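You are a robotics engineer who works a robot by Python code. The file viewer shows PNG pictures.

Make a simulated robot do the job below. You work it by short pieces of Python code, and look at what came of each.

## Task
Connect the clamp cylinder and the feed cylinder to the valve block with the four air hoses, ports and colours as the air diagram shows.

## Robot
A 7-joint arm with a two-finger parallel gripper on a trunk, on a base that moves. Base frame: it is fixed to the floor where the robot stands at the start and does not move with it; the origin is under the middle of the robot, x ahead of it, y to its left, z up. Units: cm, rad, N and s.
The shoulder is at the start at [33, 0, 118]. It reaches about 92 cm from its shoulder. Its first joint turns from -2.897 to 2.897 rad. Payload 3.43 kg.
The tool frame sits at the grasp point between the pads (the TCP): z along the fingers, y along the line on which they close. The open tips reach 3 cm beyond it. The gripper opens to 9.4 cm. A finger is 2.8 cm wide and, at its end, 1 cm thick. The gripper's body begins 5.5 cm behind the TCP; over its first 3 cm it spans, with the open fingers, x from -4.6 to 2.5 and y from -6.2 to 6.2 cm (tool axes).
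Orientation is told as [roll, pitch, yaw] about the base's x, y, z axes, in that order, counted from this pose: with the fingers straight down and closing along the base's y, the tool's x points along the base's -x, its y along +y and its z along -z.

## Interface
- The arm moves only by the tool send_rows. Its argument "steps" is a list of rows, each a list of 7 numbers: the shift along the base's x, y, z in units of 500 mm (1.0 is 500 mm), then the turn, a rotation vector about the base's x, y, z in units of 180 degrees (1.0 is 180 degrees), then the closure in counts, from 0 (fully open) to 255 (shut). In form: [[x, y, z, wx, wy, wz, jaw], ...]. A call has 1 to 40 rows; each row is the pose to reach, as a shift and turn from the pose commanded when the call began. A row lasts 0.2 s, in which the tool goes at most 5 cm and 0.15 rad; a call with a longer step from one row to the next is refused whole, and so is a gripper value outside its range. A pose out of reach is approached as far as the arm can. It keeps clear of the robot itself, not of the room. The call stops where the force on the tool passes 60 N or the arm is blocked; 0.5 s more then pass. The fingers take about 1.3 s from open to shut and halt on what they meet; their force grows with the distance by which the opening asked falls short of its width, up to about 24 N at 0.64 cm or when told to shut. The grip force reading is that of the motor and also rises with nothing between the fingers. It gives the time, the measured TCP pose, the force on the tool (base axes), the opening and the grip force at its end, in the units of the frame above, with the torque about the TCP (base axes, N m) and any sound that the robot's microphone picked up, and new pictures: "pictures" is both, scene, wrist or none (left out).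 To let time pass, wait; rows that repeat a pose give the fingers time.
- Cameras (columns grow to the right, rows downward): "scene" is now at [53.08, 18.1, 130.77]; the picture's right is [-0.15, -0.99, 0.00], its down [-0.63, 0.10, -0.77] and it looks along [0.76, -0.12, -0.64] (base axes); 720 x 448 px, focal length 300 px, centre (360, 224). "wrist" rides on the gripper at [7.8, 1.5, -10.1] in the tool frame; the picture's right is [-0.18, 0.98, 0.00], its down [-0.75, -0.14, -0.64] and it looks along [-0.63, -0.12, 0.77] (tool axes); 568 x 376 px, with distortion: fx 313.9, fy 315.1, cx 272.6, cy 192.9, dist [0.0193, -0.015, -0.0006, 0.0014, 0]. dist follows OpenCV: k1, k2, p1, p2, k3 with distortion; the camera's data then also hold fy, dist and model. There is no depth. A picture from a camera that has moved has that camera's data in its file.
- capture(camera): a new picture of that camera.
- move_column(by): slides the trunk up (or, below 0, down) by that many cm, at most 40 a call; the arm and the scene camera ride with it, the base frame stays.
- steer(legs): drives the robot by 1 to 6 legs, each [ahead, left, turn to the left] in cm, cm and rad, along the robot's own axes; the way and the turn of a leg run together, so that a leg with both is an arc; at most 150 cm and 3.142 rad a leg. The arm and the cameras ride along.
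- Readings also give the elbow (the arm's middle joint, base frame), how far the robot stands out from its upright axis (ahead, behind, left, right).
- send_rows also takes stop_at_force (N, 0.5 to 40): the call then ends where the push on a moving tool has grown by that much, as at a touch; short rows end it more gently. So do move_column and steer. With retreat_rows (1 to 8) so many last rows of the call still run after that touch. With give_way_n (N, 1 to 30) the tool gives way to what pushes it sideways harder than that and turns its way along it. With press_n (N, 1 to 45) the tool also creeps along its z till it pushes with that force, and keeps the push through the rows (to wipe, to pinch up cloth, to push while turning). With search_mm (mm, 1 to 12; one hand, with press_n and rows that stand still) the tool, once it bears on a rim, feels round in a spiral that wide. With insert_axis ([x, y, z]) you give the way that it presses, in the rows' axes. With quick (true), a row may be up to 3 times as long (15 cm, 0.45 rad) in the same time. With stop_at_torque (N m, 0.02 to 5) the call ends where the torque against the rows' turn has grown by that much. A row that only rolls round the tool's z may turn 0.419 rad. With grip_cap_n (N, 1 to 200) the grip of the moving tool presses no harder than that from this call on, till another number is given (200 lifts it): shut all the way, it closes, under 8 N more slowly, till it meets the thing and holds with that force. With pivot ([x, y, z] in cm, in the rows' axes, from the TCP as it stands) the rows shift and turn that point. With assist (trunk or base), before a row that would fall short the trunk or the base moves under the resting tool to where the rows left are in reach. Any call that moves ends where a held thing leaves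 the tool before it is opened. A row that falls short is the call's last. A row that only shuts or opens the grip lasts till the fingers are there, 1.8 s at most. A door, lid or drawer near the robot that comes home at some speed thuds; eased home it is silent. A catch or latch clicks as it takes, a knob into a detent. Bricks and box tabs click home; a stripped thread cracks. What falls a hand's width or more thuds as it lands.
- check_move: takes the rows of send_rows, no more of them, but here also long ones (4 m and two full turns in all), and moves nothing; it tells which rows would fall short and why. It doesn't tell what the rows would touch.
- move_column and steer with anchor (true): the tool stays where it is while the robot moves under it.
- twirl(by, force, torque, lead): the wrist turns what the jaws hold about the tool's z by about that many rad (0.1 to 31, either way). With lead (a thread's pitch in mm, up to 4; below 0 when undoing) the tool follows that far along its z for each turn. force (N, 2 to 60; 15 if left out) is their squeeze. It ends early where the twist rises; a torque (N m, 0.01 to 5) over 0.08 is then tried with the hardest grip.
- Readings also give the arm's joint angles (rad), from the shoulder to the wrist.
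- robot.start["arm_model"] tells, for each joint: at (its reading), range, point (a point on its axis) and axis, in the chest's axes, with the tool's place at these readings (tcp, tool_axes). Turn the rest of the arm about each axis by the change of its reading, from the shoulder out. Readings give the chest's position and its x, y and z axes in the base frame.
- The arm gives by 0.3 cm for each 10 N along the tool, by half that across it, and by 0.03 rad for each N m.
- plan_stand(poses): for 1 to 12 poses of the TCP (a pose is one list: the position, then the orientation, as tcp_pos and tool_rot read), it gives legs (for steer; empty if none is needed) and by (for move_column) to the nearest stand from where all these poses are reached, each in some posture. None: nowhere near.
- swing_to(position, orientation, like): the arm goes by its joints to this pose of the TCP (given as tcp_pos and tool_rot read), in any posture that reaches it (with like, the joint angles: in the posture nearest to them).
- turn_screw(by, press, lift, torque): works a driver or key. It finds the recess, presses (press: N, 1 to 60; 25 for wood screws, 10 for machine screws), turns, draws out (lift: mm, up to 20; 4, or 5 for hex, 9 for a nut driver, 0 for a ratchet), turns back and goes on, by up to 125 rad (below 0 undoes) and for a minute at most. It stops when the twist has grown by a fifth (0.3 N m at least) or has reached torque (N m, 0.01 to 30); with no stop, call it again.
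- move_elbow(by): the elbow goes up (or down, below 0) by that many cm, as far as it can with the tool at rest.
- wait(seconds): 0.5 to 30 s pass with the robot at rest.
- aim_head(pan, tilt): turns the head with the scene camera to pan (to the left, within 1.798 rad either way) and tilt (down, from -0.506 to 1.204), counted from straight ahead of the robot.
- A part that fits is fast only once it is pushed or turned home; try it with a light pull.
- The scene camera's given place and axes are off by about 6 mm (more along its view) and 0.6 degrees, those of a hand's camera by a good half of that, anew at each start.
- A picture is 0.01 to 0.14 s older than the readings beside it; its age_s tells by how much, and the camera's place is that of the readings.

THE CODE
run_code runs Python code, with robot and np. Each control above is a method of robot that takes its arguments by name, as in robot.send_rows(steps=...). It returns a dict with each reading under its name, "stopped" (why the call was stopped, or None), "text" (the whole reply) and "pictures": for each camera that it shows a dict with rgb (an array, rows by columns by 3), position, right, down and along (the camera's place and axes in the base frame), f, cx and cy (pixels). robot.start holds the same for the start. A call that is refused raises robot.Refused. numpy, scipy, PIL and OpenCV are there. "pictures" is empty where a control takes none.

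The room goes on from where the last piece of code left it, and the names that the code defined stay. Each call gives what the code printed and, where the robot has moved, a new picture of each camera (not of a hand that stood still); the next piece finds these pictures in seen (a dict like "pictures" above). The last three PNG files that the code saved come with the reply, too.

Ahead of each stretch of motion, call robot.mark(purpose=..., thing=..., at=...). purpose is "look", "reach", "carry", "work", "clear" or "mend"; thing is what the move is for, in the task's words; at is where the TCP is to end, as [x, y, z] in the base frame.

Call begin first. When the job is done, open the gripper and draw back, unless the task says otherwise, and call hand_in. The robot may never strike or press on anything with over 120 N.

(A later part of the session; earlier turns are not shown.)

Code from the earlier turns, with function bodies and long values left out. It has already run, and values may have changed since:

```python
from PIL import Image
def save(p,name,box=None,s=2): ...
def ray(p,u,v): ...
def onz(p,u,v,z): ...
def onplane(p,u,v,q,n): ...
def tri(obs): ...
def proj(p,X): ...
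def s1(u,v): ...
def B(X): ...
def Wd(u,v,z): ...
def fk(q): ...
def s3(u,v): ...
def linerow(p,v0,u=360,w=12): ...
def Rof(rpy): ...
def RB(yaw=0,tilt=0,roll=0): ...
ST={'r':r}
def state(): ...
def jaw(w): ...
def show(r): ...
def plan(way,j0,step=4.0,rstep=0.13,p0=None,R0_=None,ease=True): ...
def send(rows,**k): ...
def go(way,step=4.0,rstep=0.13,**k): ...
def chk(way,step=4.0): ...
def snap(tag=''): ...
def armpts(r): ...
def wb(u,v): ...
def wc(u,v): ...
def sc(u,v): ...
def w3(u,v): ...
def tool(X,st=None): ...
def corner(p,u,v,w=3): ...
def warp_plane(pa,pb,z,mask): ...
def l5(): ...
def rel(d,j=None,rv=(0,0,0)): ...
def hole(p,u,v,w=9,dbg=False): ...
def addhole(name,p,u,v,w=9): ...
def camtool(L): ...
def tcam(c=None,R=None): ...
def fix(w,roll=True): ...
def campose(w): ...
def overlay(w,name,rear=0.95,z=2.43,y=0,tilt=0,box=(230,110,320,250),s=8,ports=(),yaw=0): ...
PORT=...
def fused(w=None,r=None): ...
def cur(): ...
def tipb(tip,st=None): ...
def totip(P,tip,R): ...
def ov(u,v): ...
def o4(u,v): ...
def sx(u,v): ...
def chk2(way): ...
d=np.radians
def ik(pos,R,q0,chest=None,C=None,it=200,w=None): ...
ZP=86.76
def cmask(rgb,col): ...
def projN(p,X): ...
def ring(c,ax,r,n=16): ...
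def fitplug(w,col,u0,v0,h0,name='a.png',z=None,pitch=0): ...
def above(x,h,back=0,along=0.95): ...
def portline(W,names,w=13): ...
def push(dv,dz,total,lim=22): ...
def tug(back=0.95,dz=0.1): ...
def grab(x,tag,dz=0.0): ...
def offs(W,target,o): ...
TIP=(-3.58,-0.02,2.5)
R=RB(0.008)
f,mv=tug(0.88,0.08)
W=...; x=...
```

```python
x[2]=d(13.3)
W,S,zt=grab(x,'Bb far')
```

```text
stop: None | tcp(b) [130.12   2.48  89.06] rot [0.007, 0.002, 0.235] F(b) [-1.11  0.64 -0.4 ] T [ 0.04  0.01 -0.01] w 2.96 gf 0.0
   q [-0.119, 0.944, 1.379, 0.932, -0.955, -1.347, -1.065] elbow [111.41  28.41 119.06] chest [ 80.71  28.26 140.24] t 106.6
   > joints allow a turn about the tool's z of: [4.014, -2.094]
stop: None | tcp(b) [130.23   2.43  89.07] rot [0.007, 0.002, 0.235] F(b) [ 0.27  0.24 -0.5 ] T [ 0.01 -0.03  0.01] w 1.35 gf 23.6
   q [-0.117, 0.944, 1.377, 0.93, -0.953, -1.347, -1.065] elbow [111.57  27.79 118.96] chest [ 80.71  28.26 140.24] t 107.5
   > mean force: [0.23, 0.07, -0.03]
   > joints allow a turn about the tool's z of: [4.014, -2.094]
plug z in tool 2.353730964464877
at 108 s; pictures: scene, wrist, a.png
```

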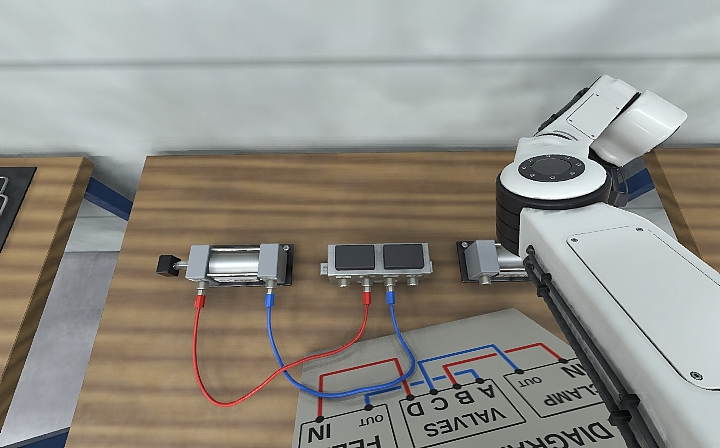

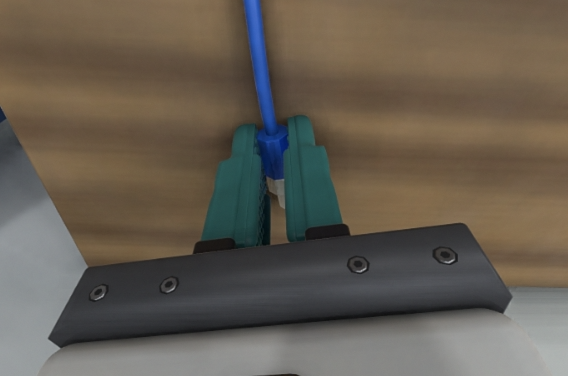

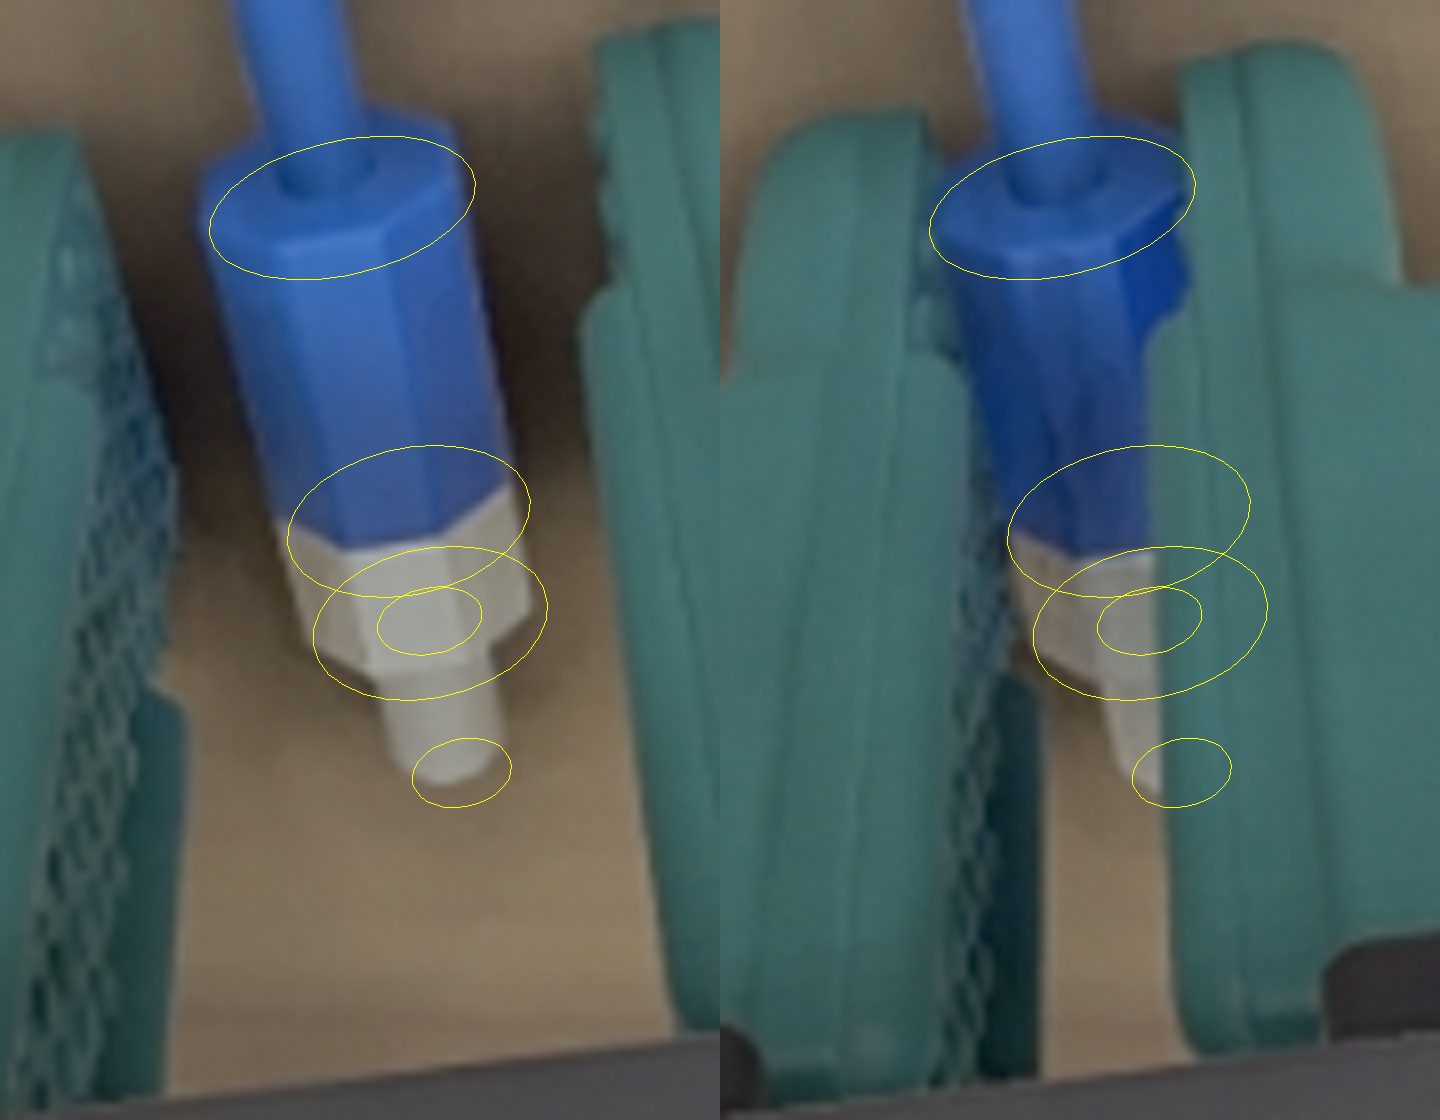

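```python
TIP=(-3.43,-0.02,2.35)
robot.mark(purpose="carry",thing="second blue hose to valve port A",at=list(Wd(102.8,50.8,93)))
go([((128,0.5,97),RB(d(12)),255),((121,0,109),RB(d(10)),255),((113,10,115),RB(d(9)),255),((106,30,112),RB(d(6)),255),((102.3,48,104),RB(d(2)),255),((102.5,50.8,98),RB(0.006),255)],step=3.5)
W,S=snap('A far')
save(W,'a.png',s=2.5);save(S,'b.png',s=2)
CORN=[Wd(80.3,55,113),Wd(88.5,14,113),Wd(103.6,16.5,86),Wd(95.4,58.3,86)]
def clear():
    t,p,a=armpts(state());fe=p[5]-6.46*a[5]
    G=np.array([CORN[0]*(1-i)*(1-j)+CORN[1]*i*(1-j)+CORN[2]*i*j+CORN[3]*(1-i)*j for i in np.linspace(0,1,40) for j in np.linspace(0,1,30)])
    out={}
    for n,(A_,B_) in dict(upper=(p[1],p[3]),fore=(p[3],fe),wrist=(fe,p[5]),hand=(p[5],t+(p[5]-t)*0.3)).items():
        L=np.array([A_+(B_-A_)*k for k in np.linspace(0,1,25)]);out[n]=round(float(np.linalg.norm(L[:,None]-G[None],axis=2).min()),1)
    return out
print(clear())
```

```text
stop: None | tcp(b) [102.66  50.86  97.87] rot [-0.004, -0.001, 0.003] F(b) [ 0.74 -0.19  0.2 ] T [0.   0.   0.02] w 1.35 gf 24.0
   q [-1.833, 1.361, 2.073, 2.03, -1.145, -1.23, -0.335] elbow [ 74.86  63.75 130.9 ] chest [ 80.65  28.31 140.12] t 113.1
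   > joints allow a turn about the tool's z of: [1.571, -3.316]
{'upper': 20.0, 'fore': 15.5, 'wrist': 21.0, 'hand': 13.9}
at 113 s; pictures: scene, wrist, a.png, b.png
```

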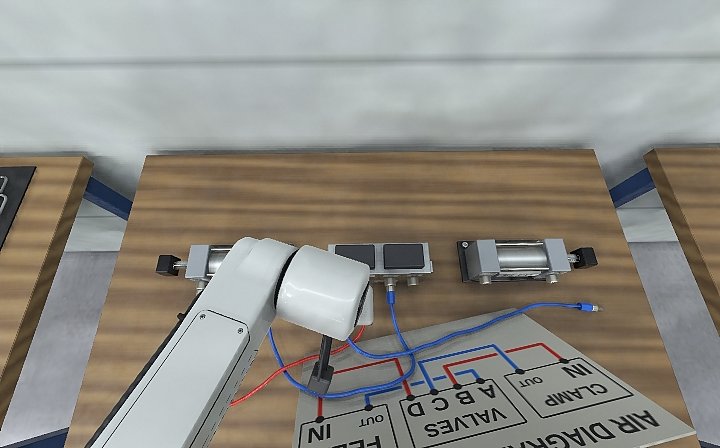

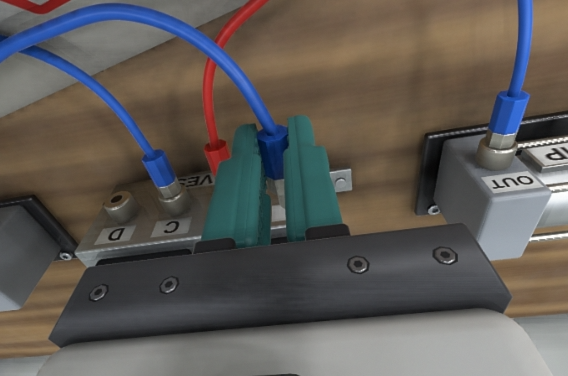

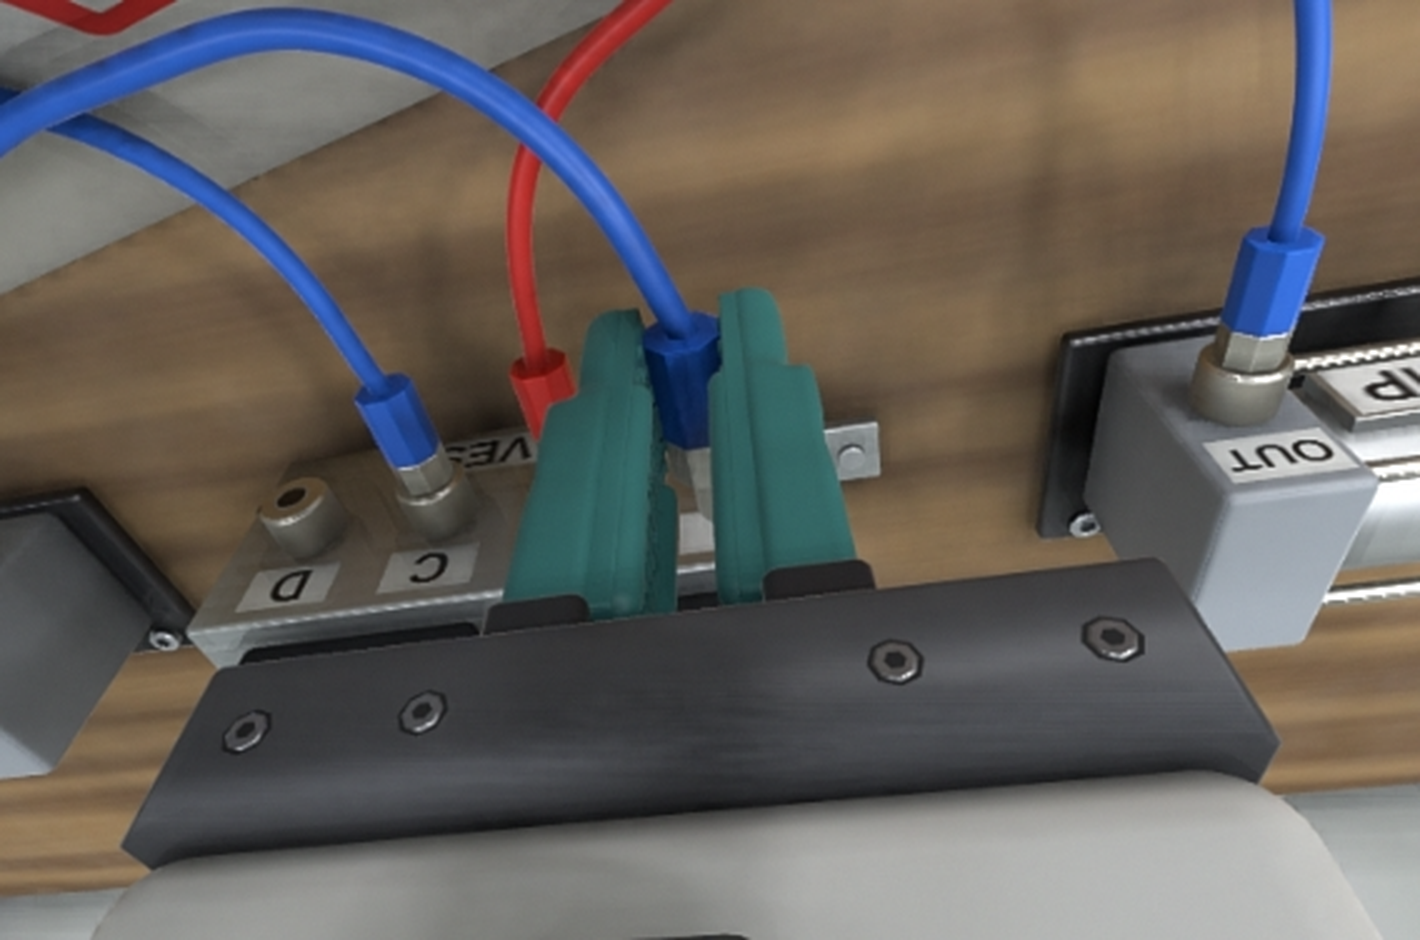

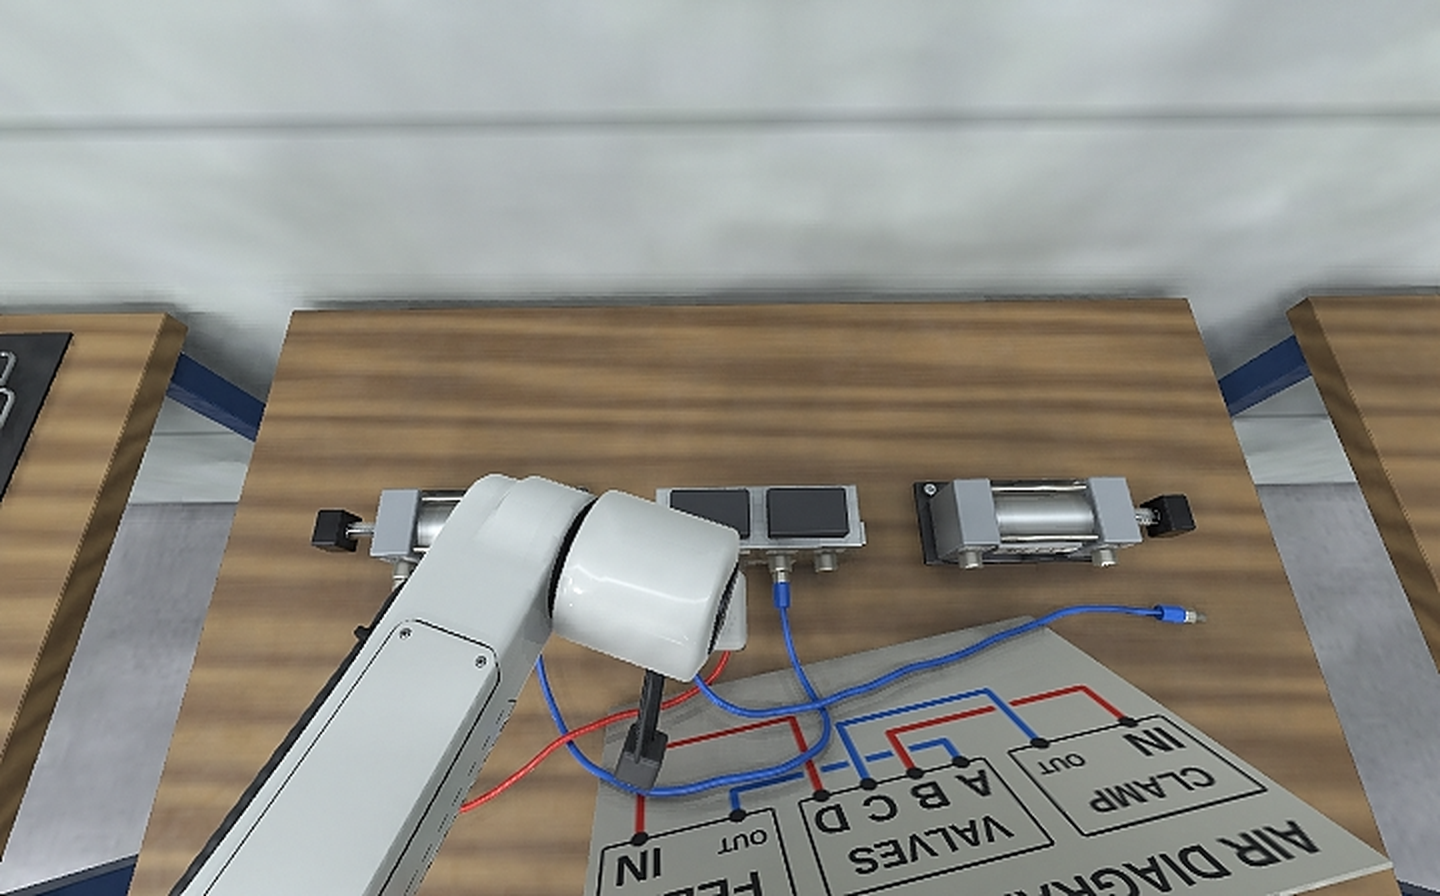

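```python
for k in 'ABCD': PORT[k]=(PORT[k][0]+0.05,PORT[k][1],90.52)
print(portline(W,['D'],9))
robot.mark(purpose="work",thing="second blue hose's plug into valve port A",at=list(Wd(105.65,50.77,92.87)))
R=RB(0.006)
go([(totip(np.array(PORT['A'])+[-1.4,0,1.0],TIP,R),R,255),(totip(np.array(PORT['A'])-[0.55,0,0],TIP,R),R,255)],step=2.0)
W,S=snap('A align');print(clear())
o=portline(W,['D'],12)
du,dv,dz=offs(W,'A',o);print(du,dv,dz)
overlay(W,'a.png',rear=1.1,z=2.35,ports=[np.array(PORT['A'])+o['D']],box=(250,170,320,250),s=14)
```

```text
D seen-model [-0.1   0.17  0.  ]
{'D': array([-0.1 ,  0.17,  0.  ])}
stop: None | tcp(b) [103.63  50.6   92.96] rot [0.001, 0.002, 0.006] F(b) [0.71 0.62 0.1 ] T [ 0.01 -0.04  0.04] w 1.35 gf 23.9
   q [-1.785, 1.283, 2.135, 1.92, -1.07, -1.178, -0.333] elbow [ 76.54  63.25 127.67] chest [ 80.67  28.31 140.31] t 114.1
   > joints allow a turn about the tool's z of: [1.571, -3.665]
{'upper': 17.1, 'fore': 13.2, 'wrist': 19.4, 'hand': 12.3}
D seen-model [0.16 0.01 0.  ]
tip cam [106.99  50.76  90.8 ] fused [107.02  50.67  90.71] port in picture [107.81  50.78  90.52]
0.8208098469465313 0.027601969152151185 -0.1918670061584038
at 114 s; pictures: scene, wrist, a.png
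```

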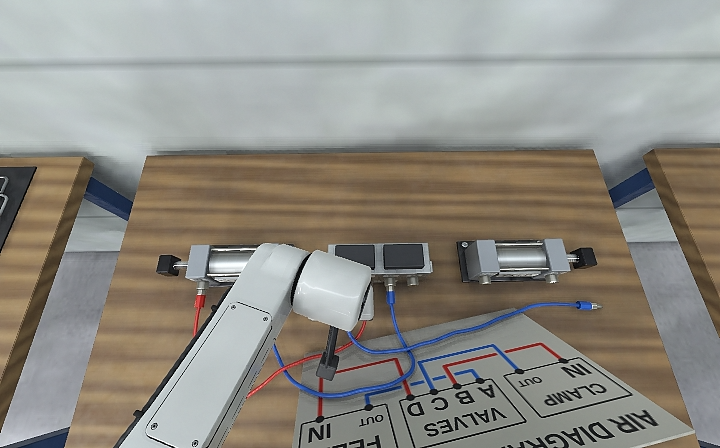

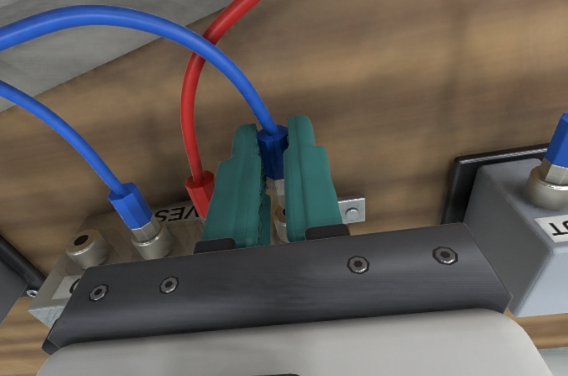

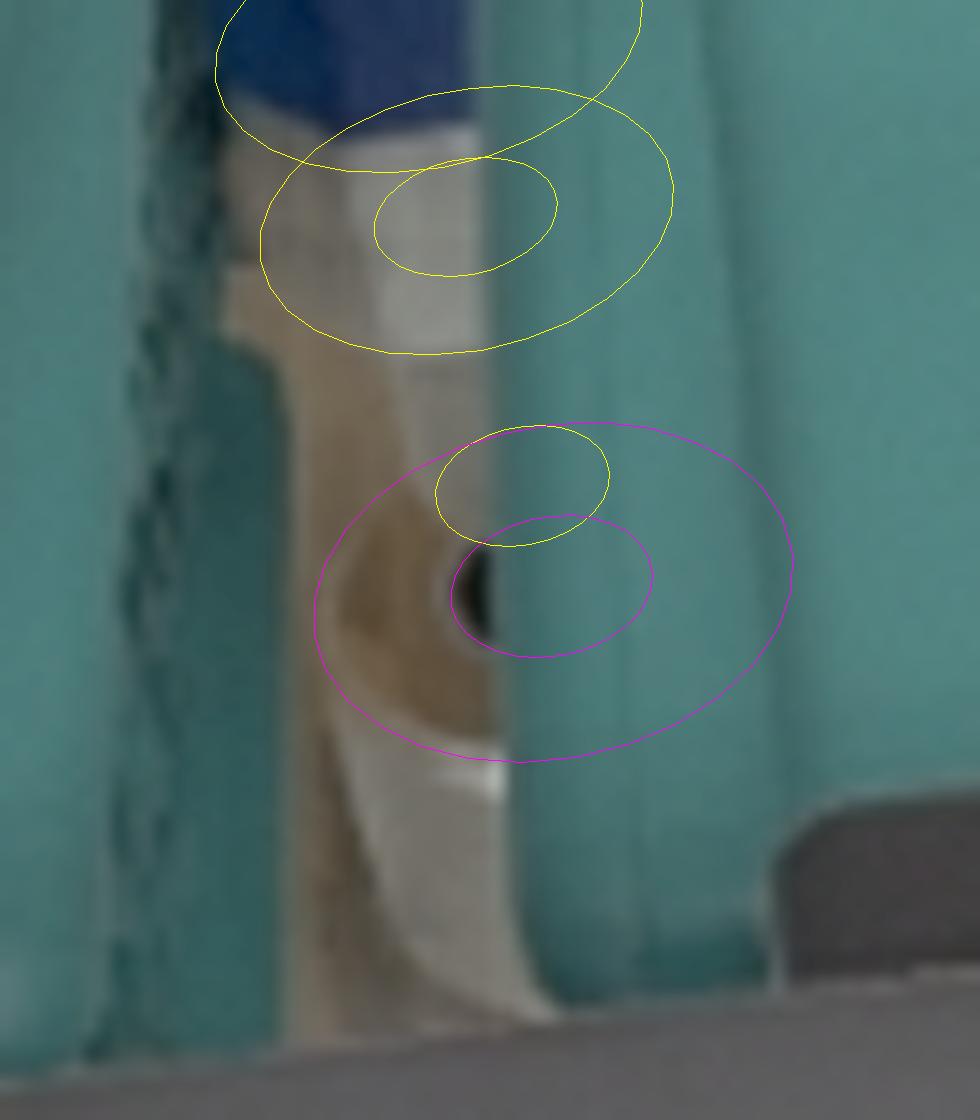

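```python
push(0.06,-0.15,0.68+1.43+0.5)
W,S=snap('A push')
print('tip',tipb(TIP),'port',PORT['A'])
overlay(W,'a.png',rear=1.1,z=2.35,ports=[PORT['A']],box=(240,115,330,240),s=8)
save(S,'b.png',box=(500,250,640,340),s=8)
```

```text
stop: None | tcp(b) [105.71  50.8   92.85] rot [-0.001, 0.014, 0.007] F(b) [-13.23  -0.85  -1.4 ] T [-0.    0.33  0.01] w 1.35 gf 24.1
   q [-1.726, 1.264, 2.101, 1.862, -1.096, -1.201, -0.325] elbow [ 78.84  63.28 127.33] chest [ 80.63  28.32 140.32] t 116.7
   > joints allow a turn about the tool's z of: [1.571, -3.665]
   > heard: snap
tip [109.09  50.76  90.49] port (107.65, 50.77, 90.52)
at 117 s; pictures: scene, wrist, a.png, b.png
```

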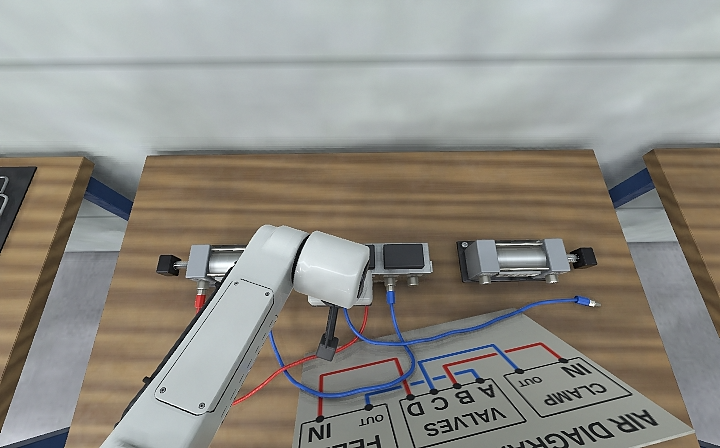

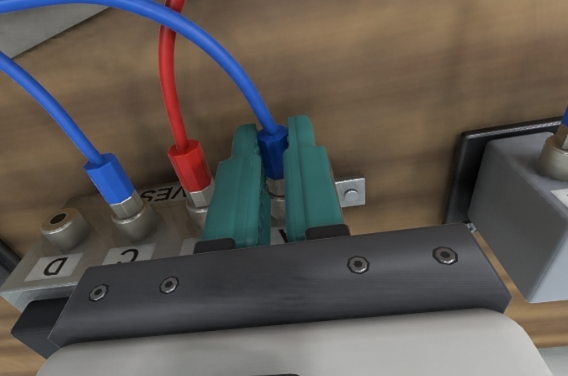

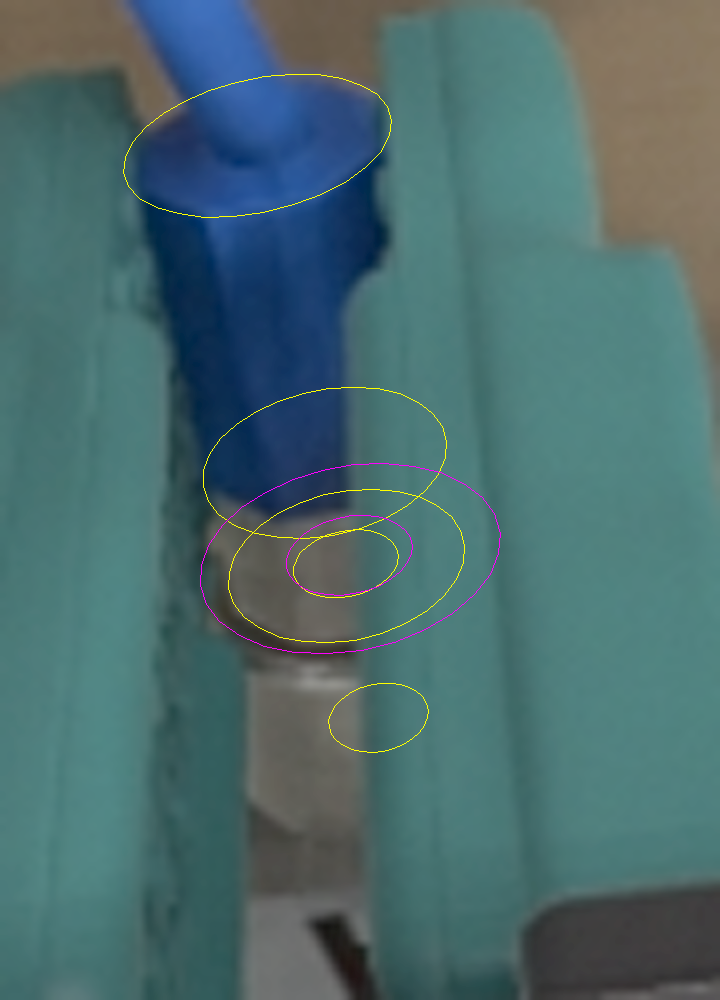

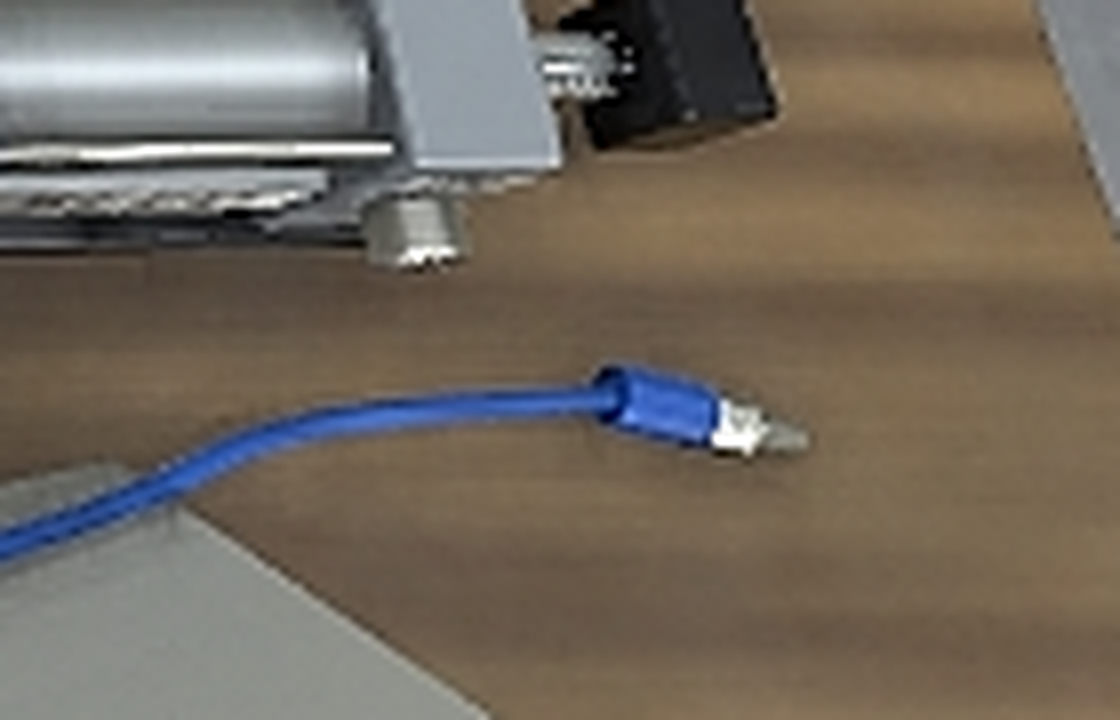

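```python
f,mv=tug(0.8,0.0)
if f>1.5 and mv<0.25:
    robot.mark(purpose="clear",thing="second blue hose at valve port A",at=list(Wd(105.6,50.8,100)))
    send([rel((0.2,0,0)),rel((0.2,0,0),jaw(2.8))])
    W,S=snap('A open')
    t=B(onz(S,500+805/8,250+442/8,87.4));e=B(onz(S,500+612/8,250+395/8,87.4));print(t,e,np.degrees(np.arctan2(*(t-e)[1::-1])))
    x=np.array([e[0]+0.3,e[1]+0.2,np.arctan2(*(t-e)[1::-1])])
    TL=0.14
    robot.mark(purpose="reach",thing="second blue hose, other plug",at=list(Wd(*above(x,0.15,along=1.3))))
    go([((105.6,50.8,100),RB(0),jaw(2.8)),((107,36,105),RB(d(-35),0.05),jaw(3.2)),((105.5,14,103),RB(d(-85),0.1),jaw(3.4)),(above(x,4.0,0.3,along=1.3),RB(x[2],TL),jaw(3.4))])
    W,S=snap('Bb near pre');print(clear())
    x=fitplug(W,'b',*x);save(S,'b.png',s=2)
```

```text
stop: None | tcp(b) [105.55  50.67  92.77] rot [0.0, -0.006, 0.004] F(b) [ 7.28  0.02 -3.1 ] T [-0.04 -0.05 -0.02] w 1.35 gf 24.2
   q [-1.744, 1.264, 2.107, 1.874, -1.082, -1.182, -0.323] elbow [ 77.89  62.85 127.3 ] chest [ 80.72  28.31 140.3 ] t 117.5
   > joints allow a turn about the tool's z of: [1.571, -3.665]
tip before/after pull [109.09  50.76  90.49] [109.05  50.75  90.49]
stop: None | tcp(b) [105.51  50.91  92.76] rot [0.001, 0.001, 0.005] F(b) [-0.02  0.1  -0.5 ] T [-0.   -0.04  0.01] w 2.76 gf 0.1
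   q [-1.74, 1.265, 2.105, 1.871, -1.087, -1.187, -0.321] elbow [ 78.19  63.03 127.15] chest [ 80.65  28.32 140.32] t 118.6
   > joints allow a turn about the tool's z of: [1.571, -3.665]
[103.96  -0.54  87.4 ] [105.14   3.98  87.4 ] -104.6443832845748
stop: None | tcp(b) [105.32   3.02  93.33] rot [-0.006, 0.138, -1.833] F(b) [-0.14 -0.43  0.2 ] T [-0.02  0.03  0.01] w 3.41 gf 0.0
   q [-0.185, 1.129, 1.957, 1.787, -1.037, -1.466, 0.07] elbow [113.68  30.74 123.34] chest [ 80.64  28.21 140.47] t 122.8
   > joints allow a turn about the tool's z of: [3.142, -3.665]
{'upper': 22.1, 'fore': 22.7, 'wrist': 20.1, 'hand': 15.3}
plug rear [105.73   4.35] heading deg -101.4
at 123 s; pictures: scene, wrist, a.png, b.png
```

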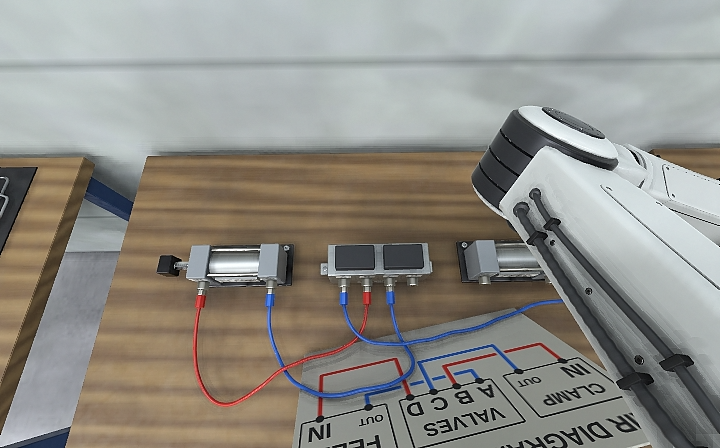

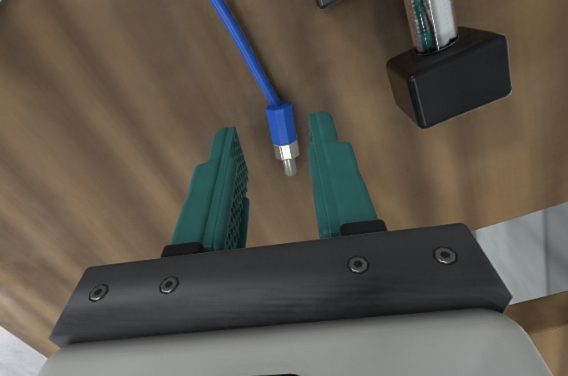

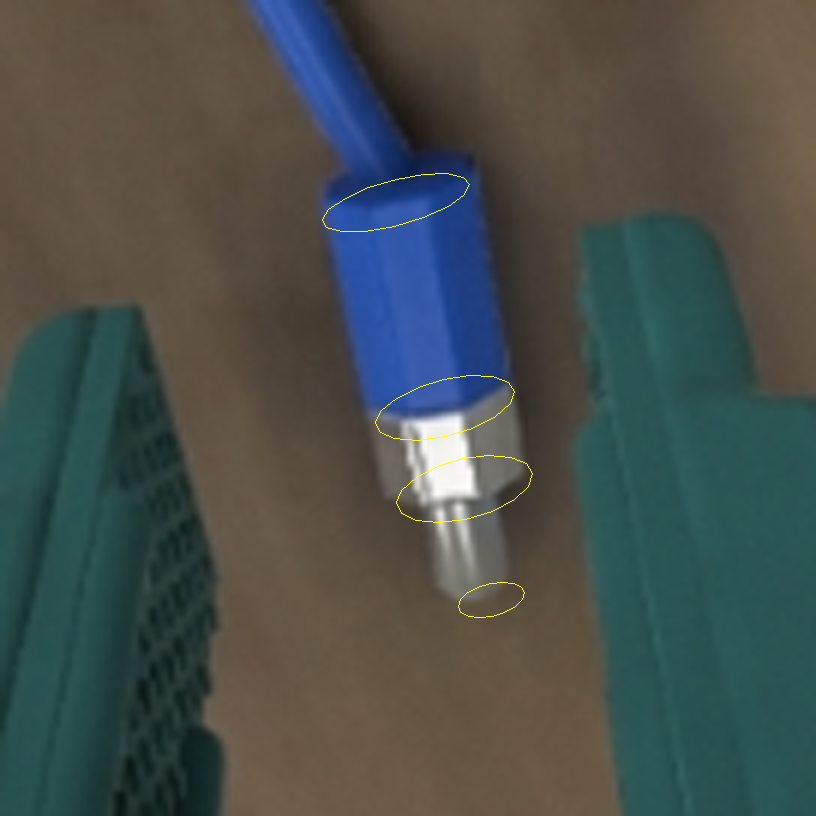

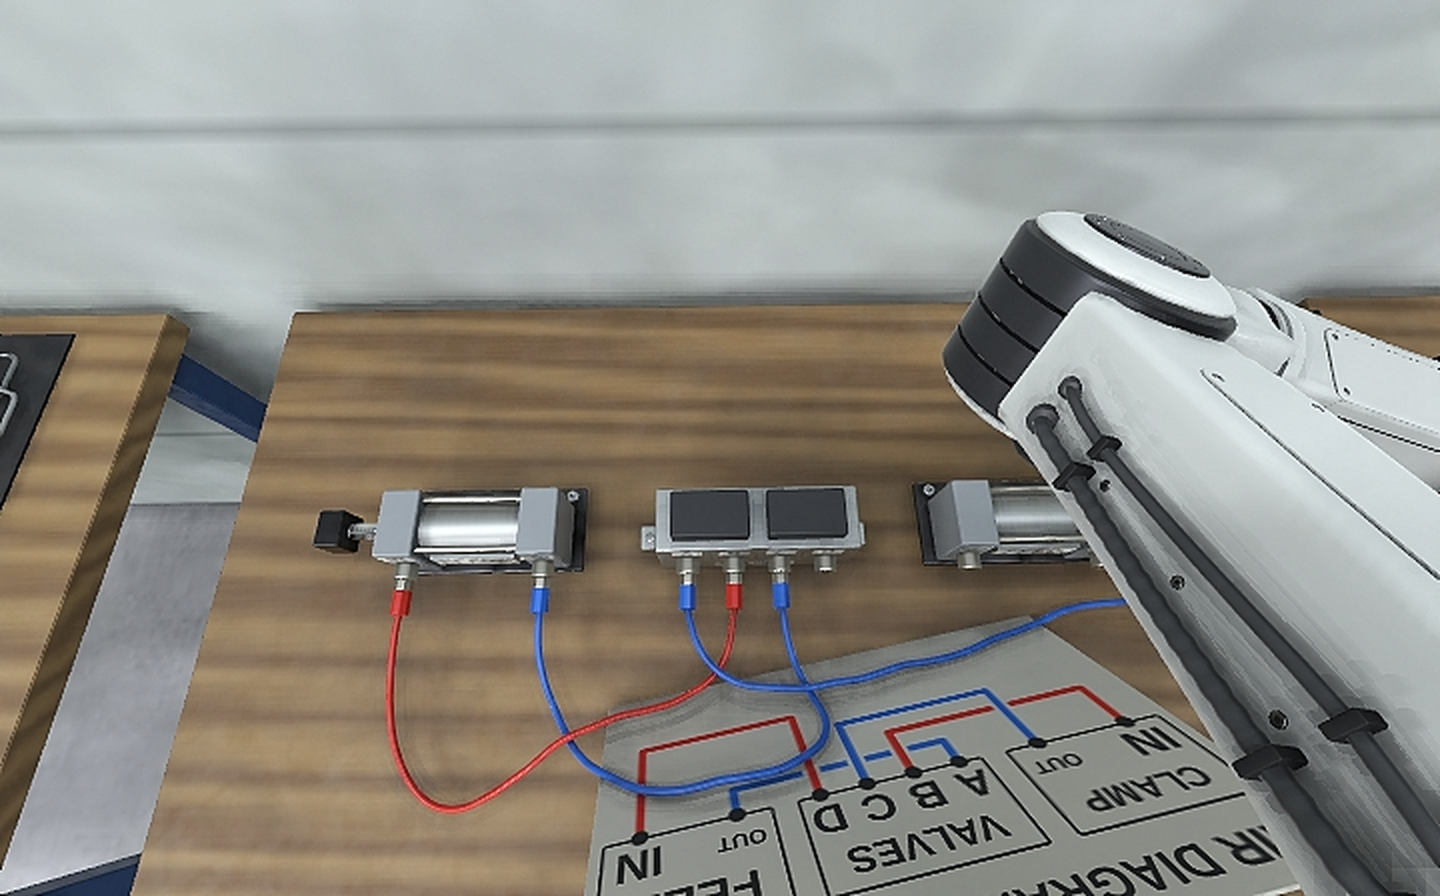

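```python
x=np.array([105.86,4.51,d(-104.5)])
def grabT(x,tag,TL):
    al=0.95+2.55*np.tan(TL);dz=1.4*np.sin(TL)-0.04
    go([(above(x,1.0+dz,along=al),RB(x[2],TL),jaw(3.0)),(above(x,0.03+dz,along=al),RB(x[2],TL),jaw(3.0))],step=0.8,stop_at_force=4)
    Wp,_=snap(tag+' at');sp=fused(Wp)
    send([rel((0,0,0),255)])
    Wg,Sg=snap(tag+' grip');sg=cur()
    h=(sp[0][2]+sg[0][2])/2-ZP+0.02;tl=np.arcsin(sg[1][2,0])
    z=(h+0.95*np.sin(tl))/np.cos(tl)
    a=overlay(Wp,None,z=z,tilt=tl);b=overlay(Wg,None,z=z,tilt=tl);Image.fromarray(np.hstack([a,b])).save('a.png');print('TCP over plug axis',h,'tilt',tl,'rear z in tool',z);return Wg,Sg,h,tl
W,S,hh,tl=grabT(x,'Bb near',TL)
```

```text
stop: None | tcp(b) [105.42   3.27  89.11] rot [0.004, 0.14, -1.82] F(b) [0.08 0.11 1.5 ] T [-0.    0.02 -0.02] w 3.08 gf 0.0
   q [-0.18, 1.072, 1.995, 1.698, -0.976, -1.408, 0.093] elbow [112.48  30.22 121.42] chest [ 80.64  28.21 140.47] t 125.0
   > joints allow a turn about the tool's z of: [3.142, -4.014]
stop: None | tcp(b) [105.43   3.28  89.11] rot [0.004, 0.139, -1.82] F(b) [0.89 0.14 4.2 ] T [-0.    0.03  0.01] w 1.38 gf 24.2
   q [-0.18, 1.07, 1.995, 1.698, -0.976, -1.408, 0.094] elbow [112.48  30.22 121.42] chest [ 80.64  28.22 140.48] t 126.5
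   > mean force: [-0.35, 0.18, 1.35]
   > joints allow a turn about the tool's z of: [3.142, -4.014]
TCP over plug axis 2.4688826191139452 tilt 0.13907339574411054 rear z in tool 2.6259305545306293
at 127 s; pictures: scene, wrist, a.png
```

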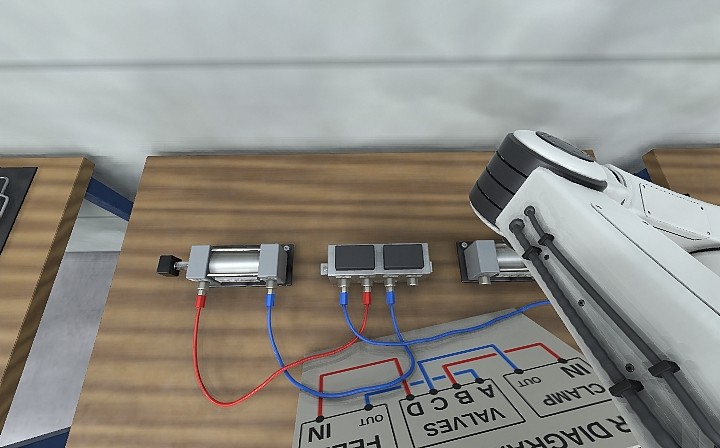

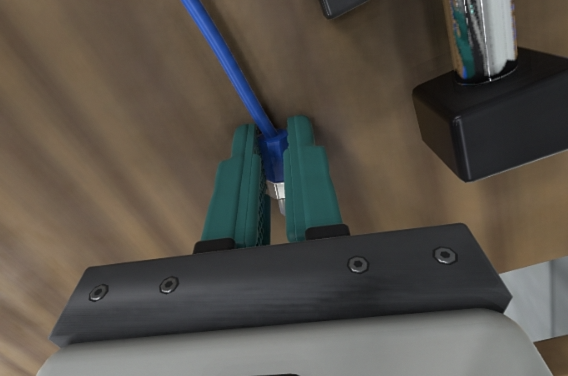

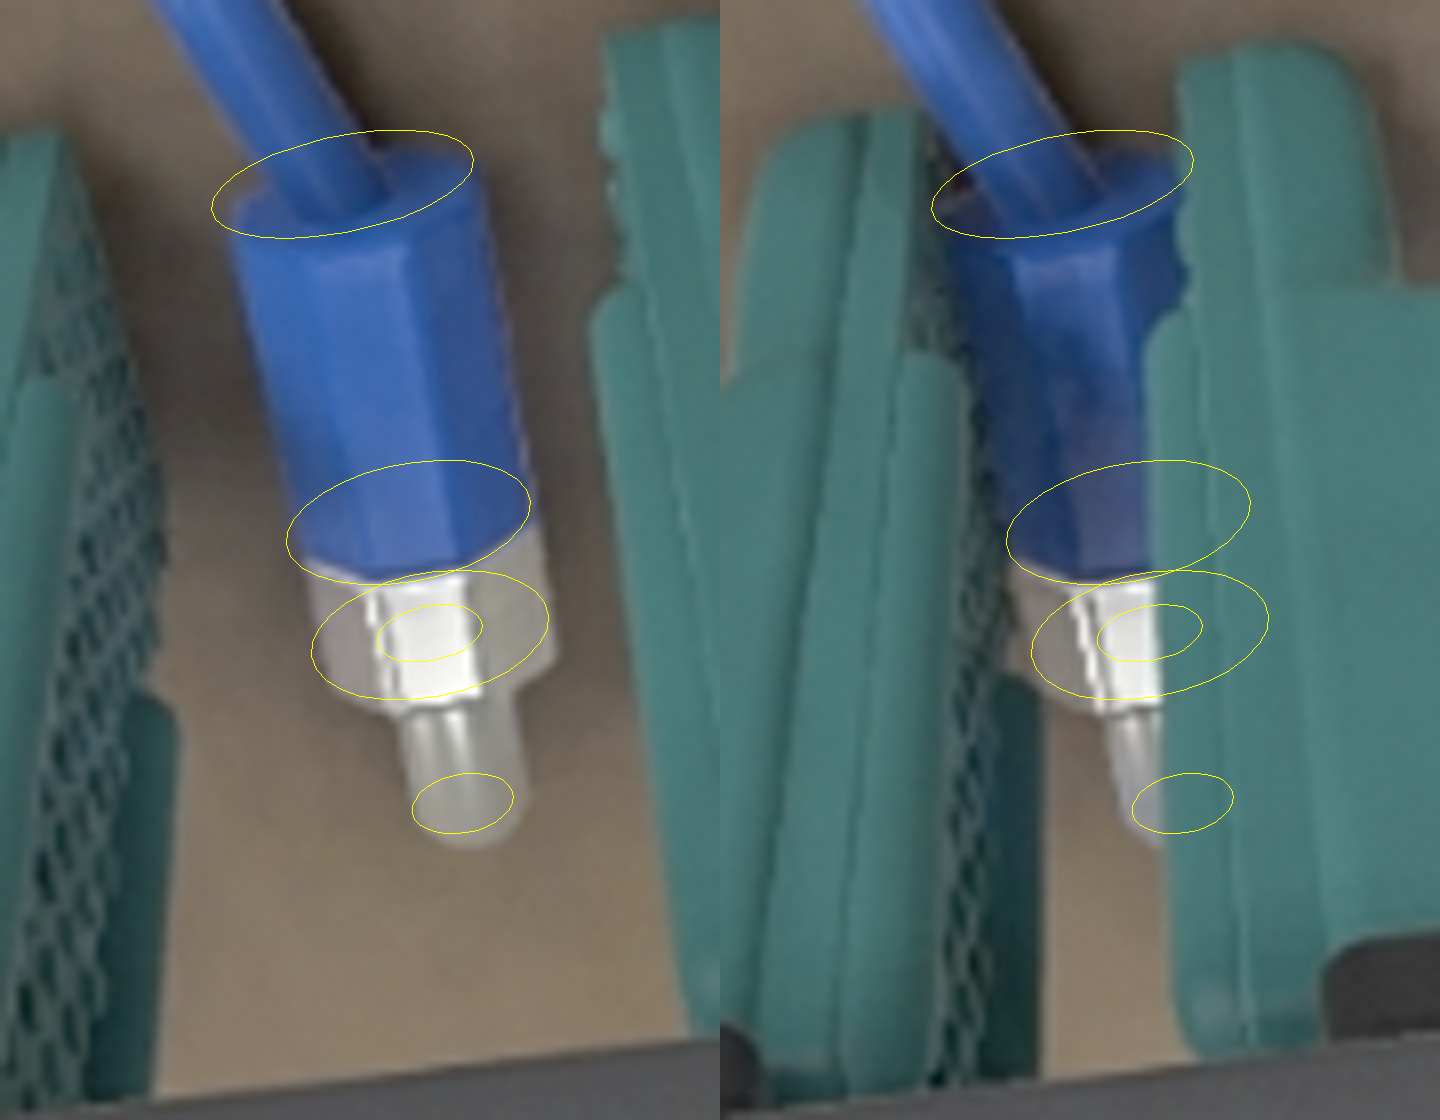

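```python
TIP=(-3.68,-0.02,1.98);TL=0.139
robot.mark(purpose="carry",thing="second blue hose to feed OUT",at=list(Wd(103,23.85,93)))
go([((105,3.5,97),RB(d(-102),TL),255),((104,8,109),RB(d(-70),TL),255),((101,18,113),RB(d(-28),TL),255),((100,23.5,107),RB(d(-3),TL),255),((102.6,23.85,98),RB(0.006,TL),255)],step=3.5)
W,S=snap('fOUT far');print(clear())
save(W,'a.png',s=2.5);save(S,'b.png',s=2)
```

```text
stop: None | tcp(b) [102.54  23.81  97.78] rot [-0.004, 0.135, 0.009] F(b) [-0.65 -1.01  1.4 ] T [-0.04 -0.05  0.01] w 1.39 gf 24.1
   q [-1.089, 1.145, 2.086, 2.206, -1.054, -1.494, -1.272] elbow [ 98.73  55.98 123.24] chest [ 80.68  28.35 140.27] t 131.0
   > joints allow a turn about the tool's z of: [4.712, -2.094]
{'upper': 19.2, 'fore': 21.2, 'wrist': 18.4, 'hand': 9.8}
at 131 s; pictures: scene, wrist, a.png, b.png
```

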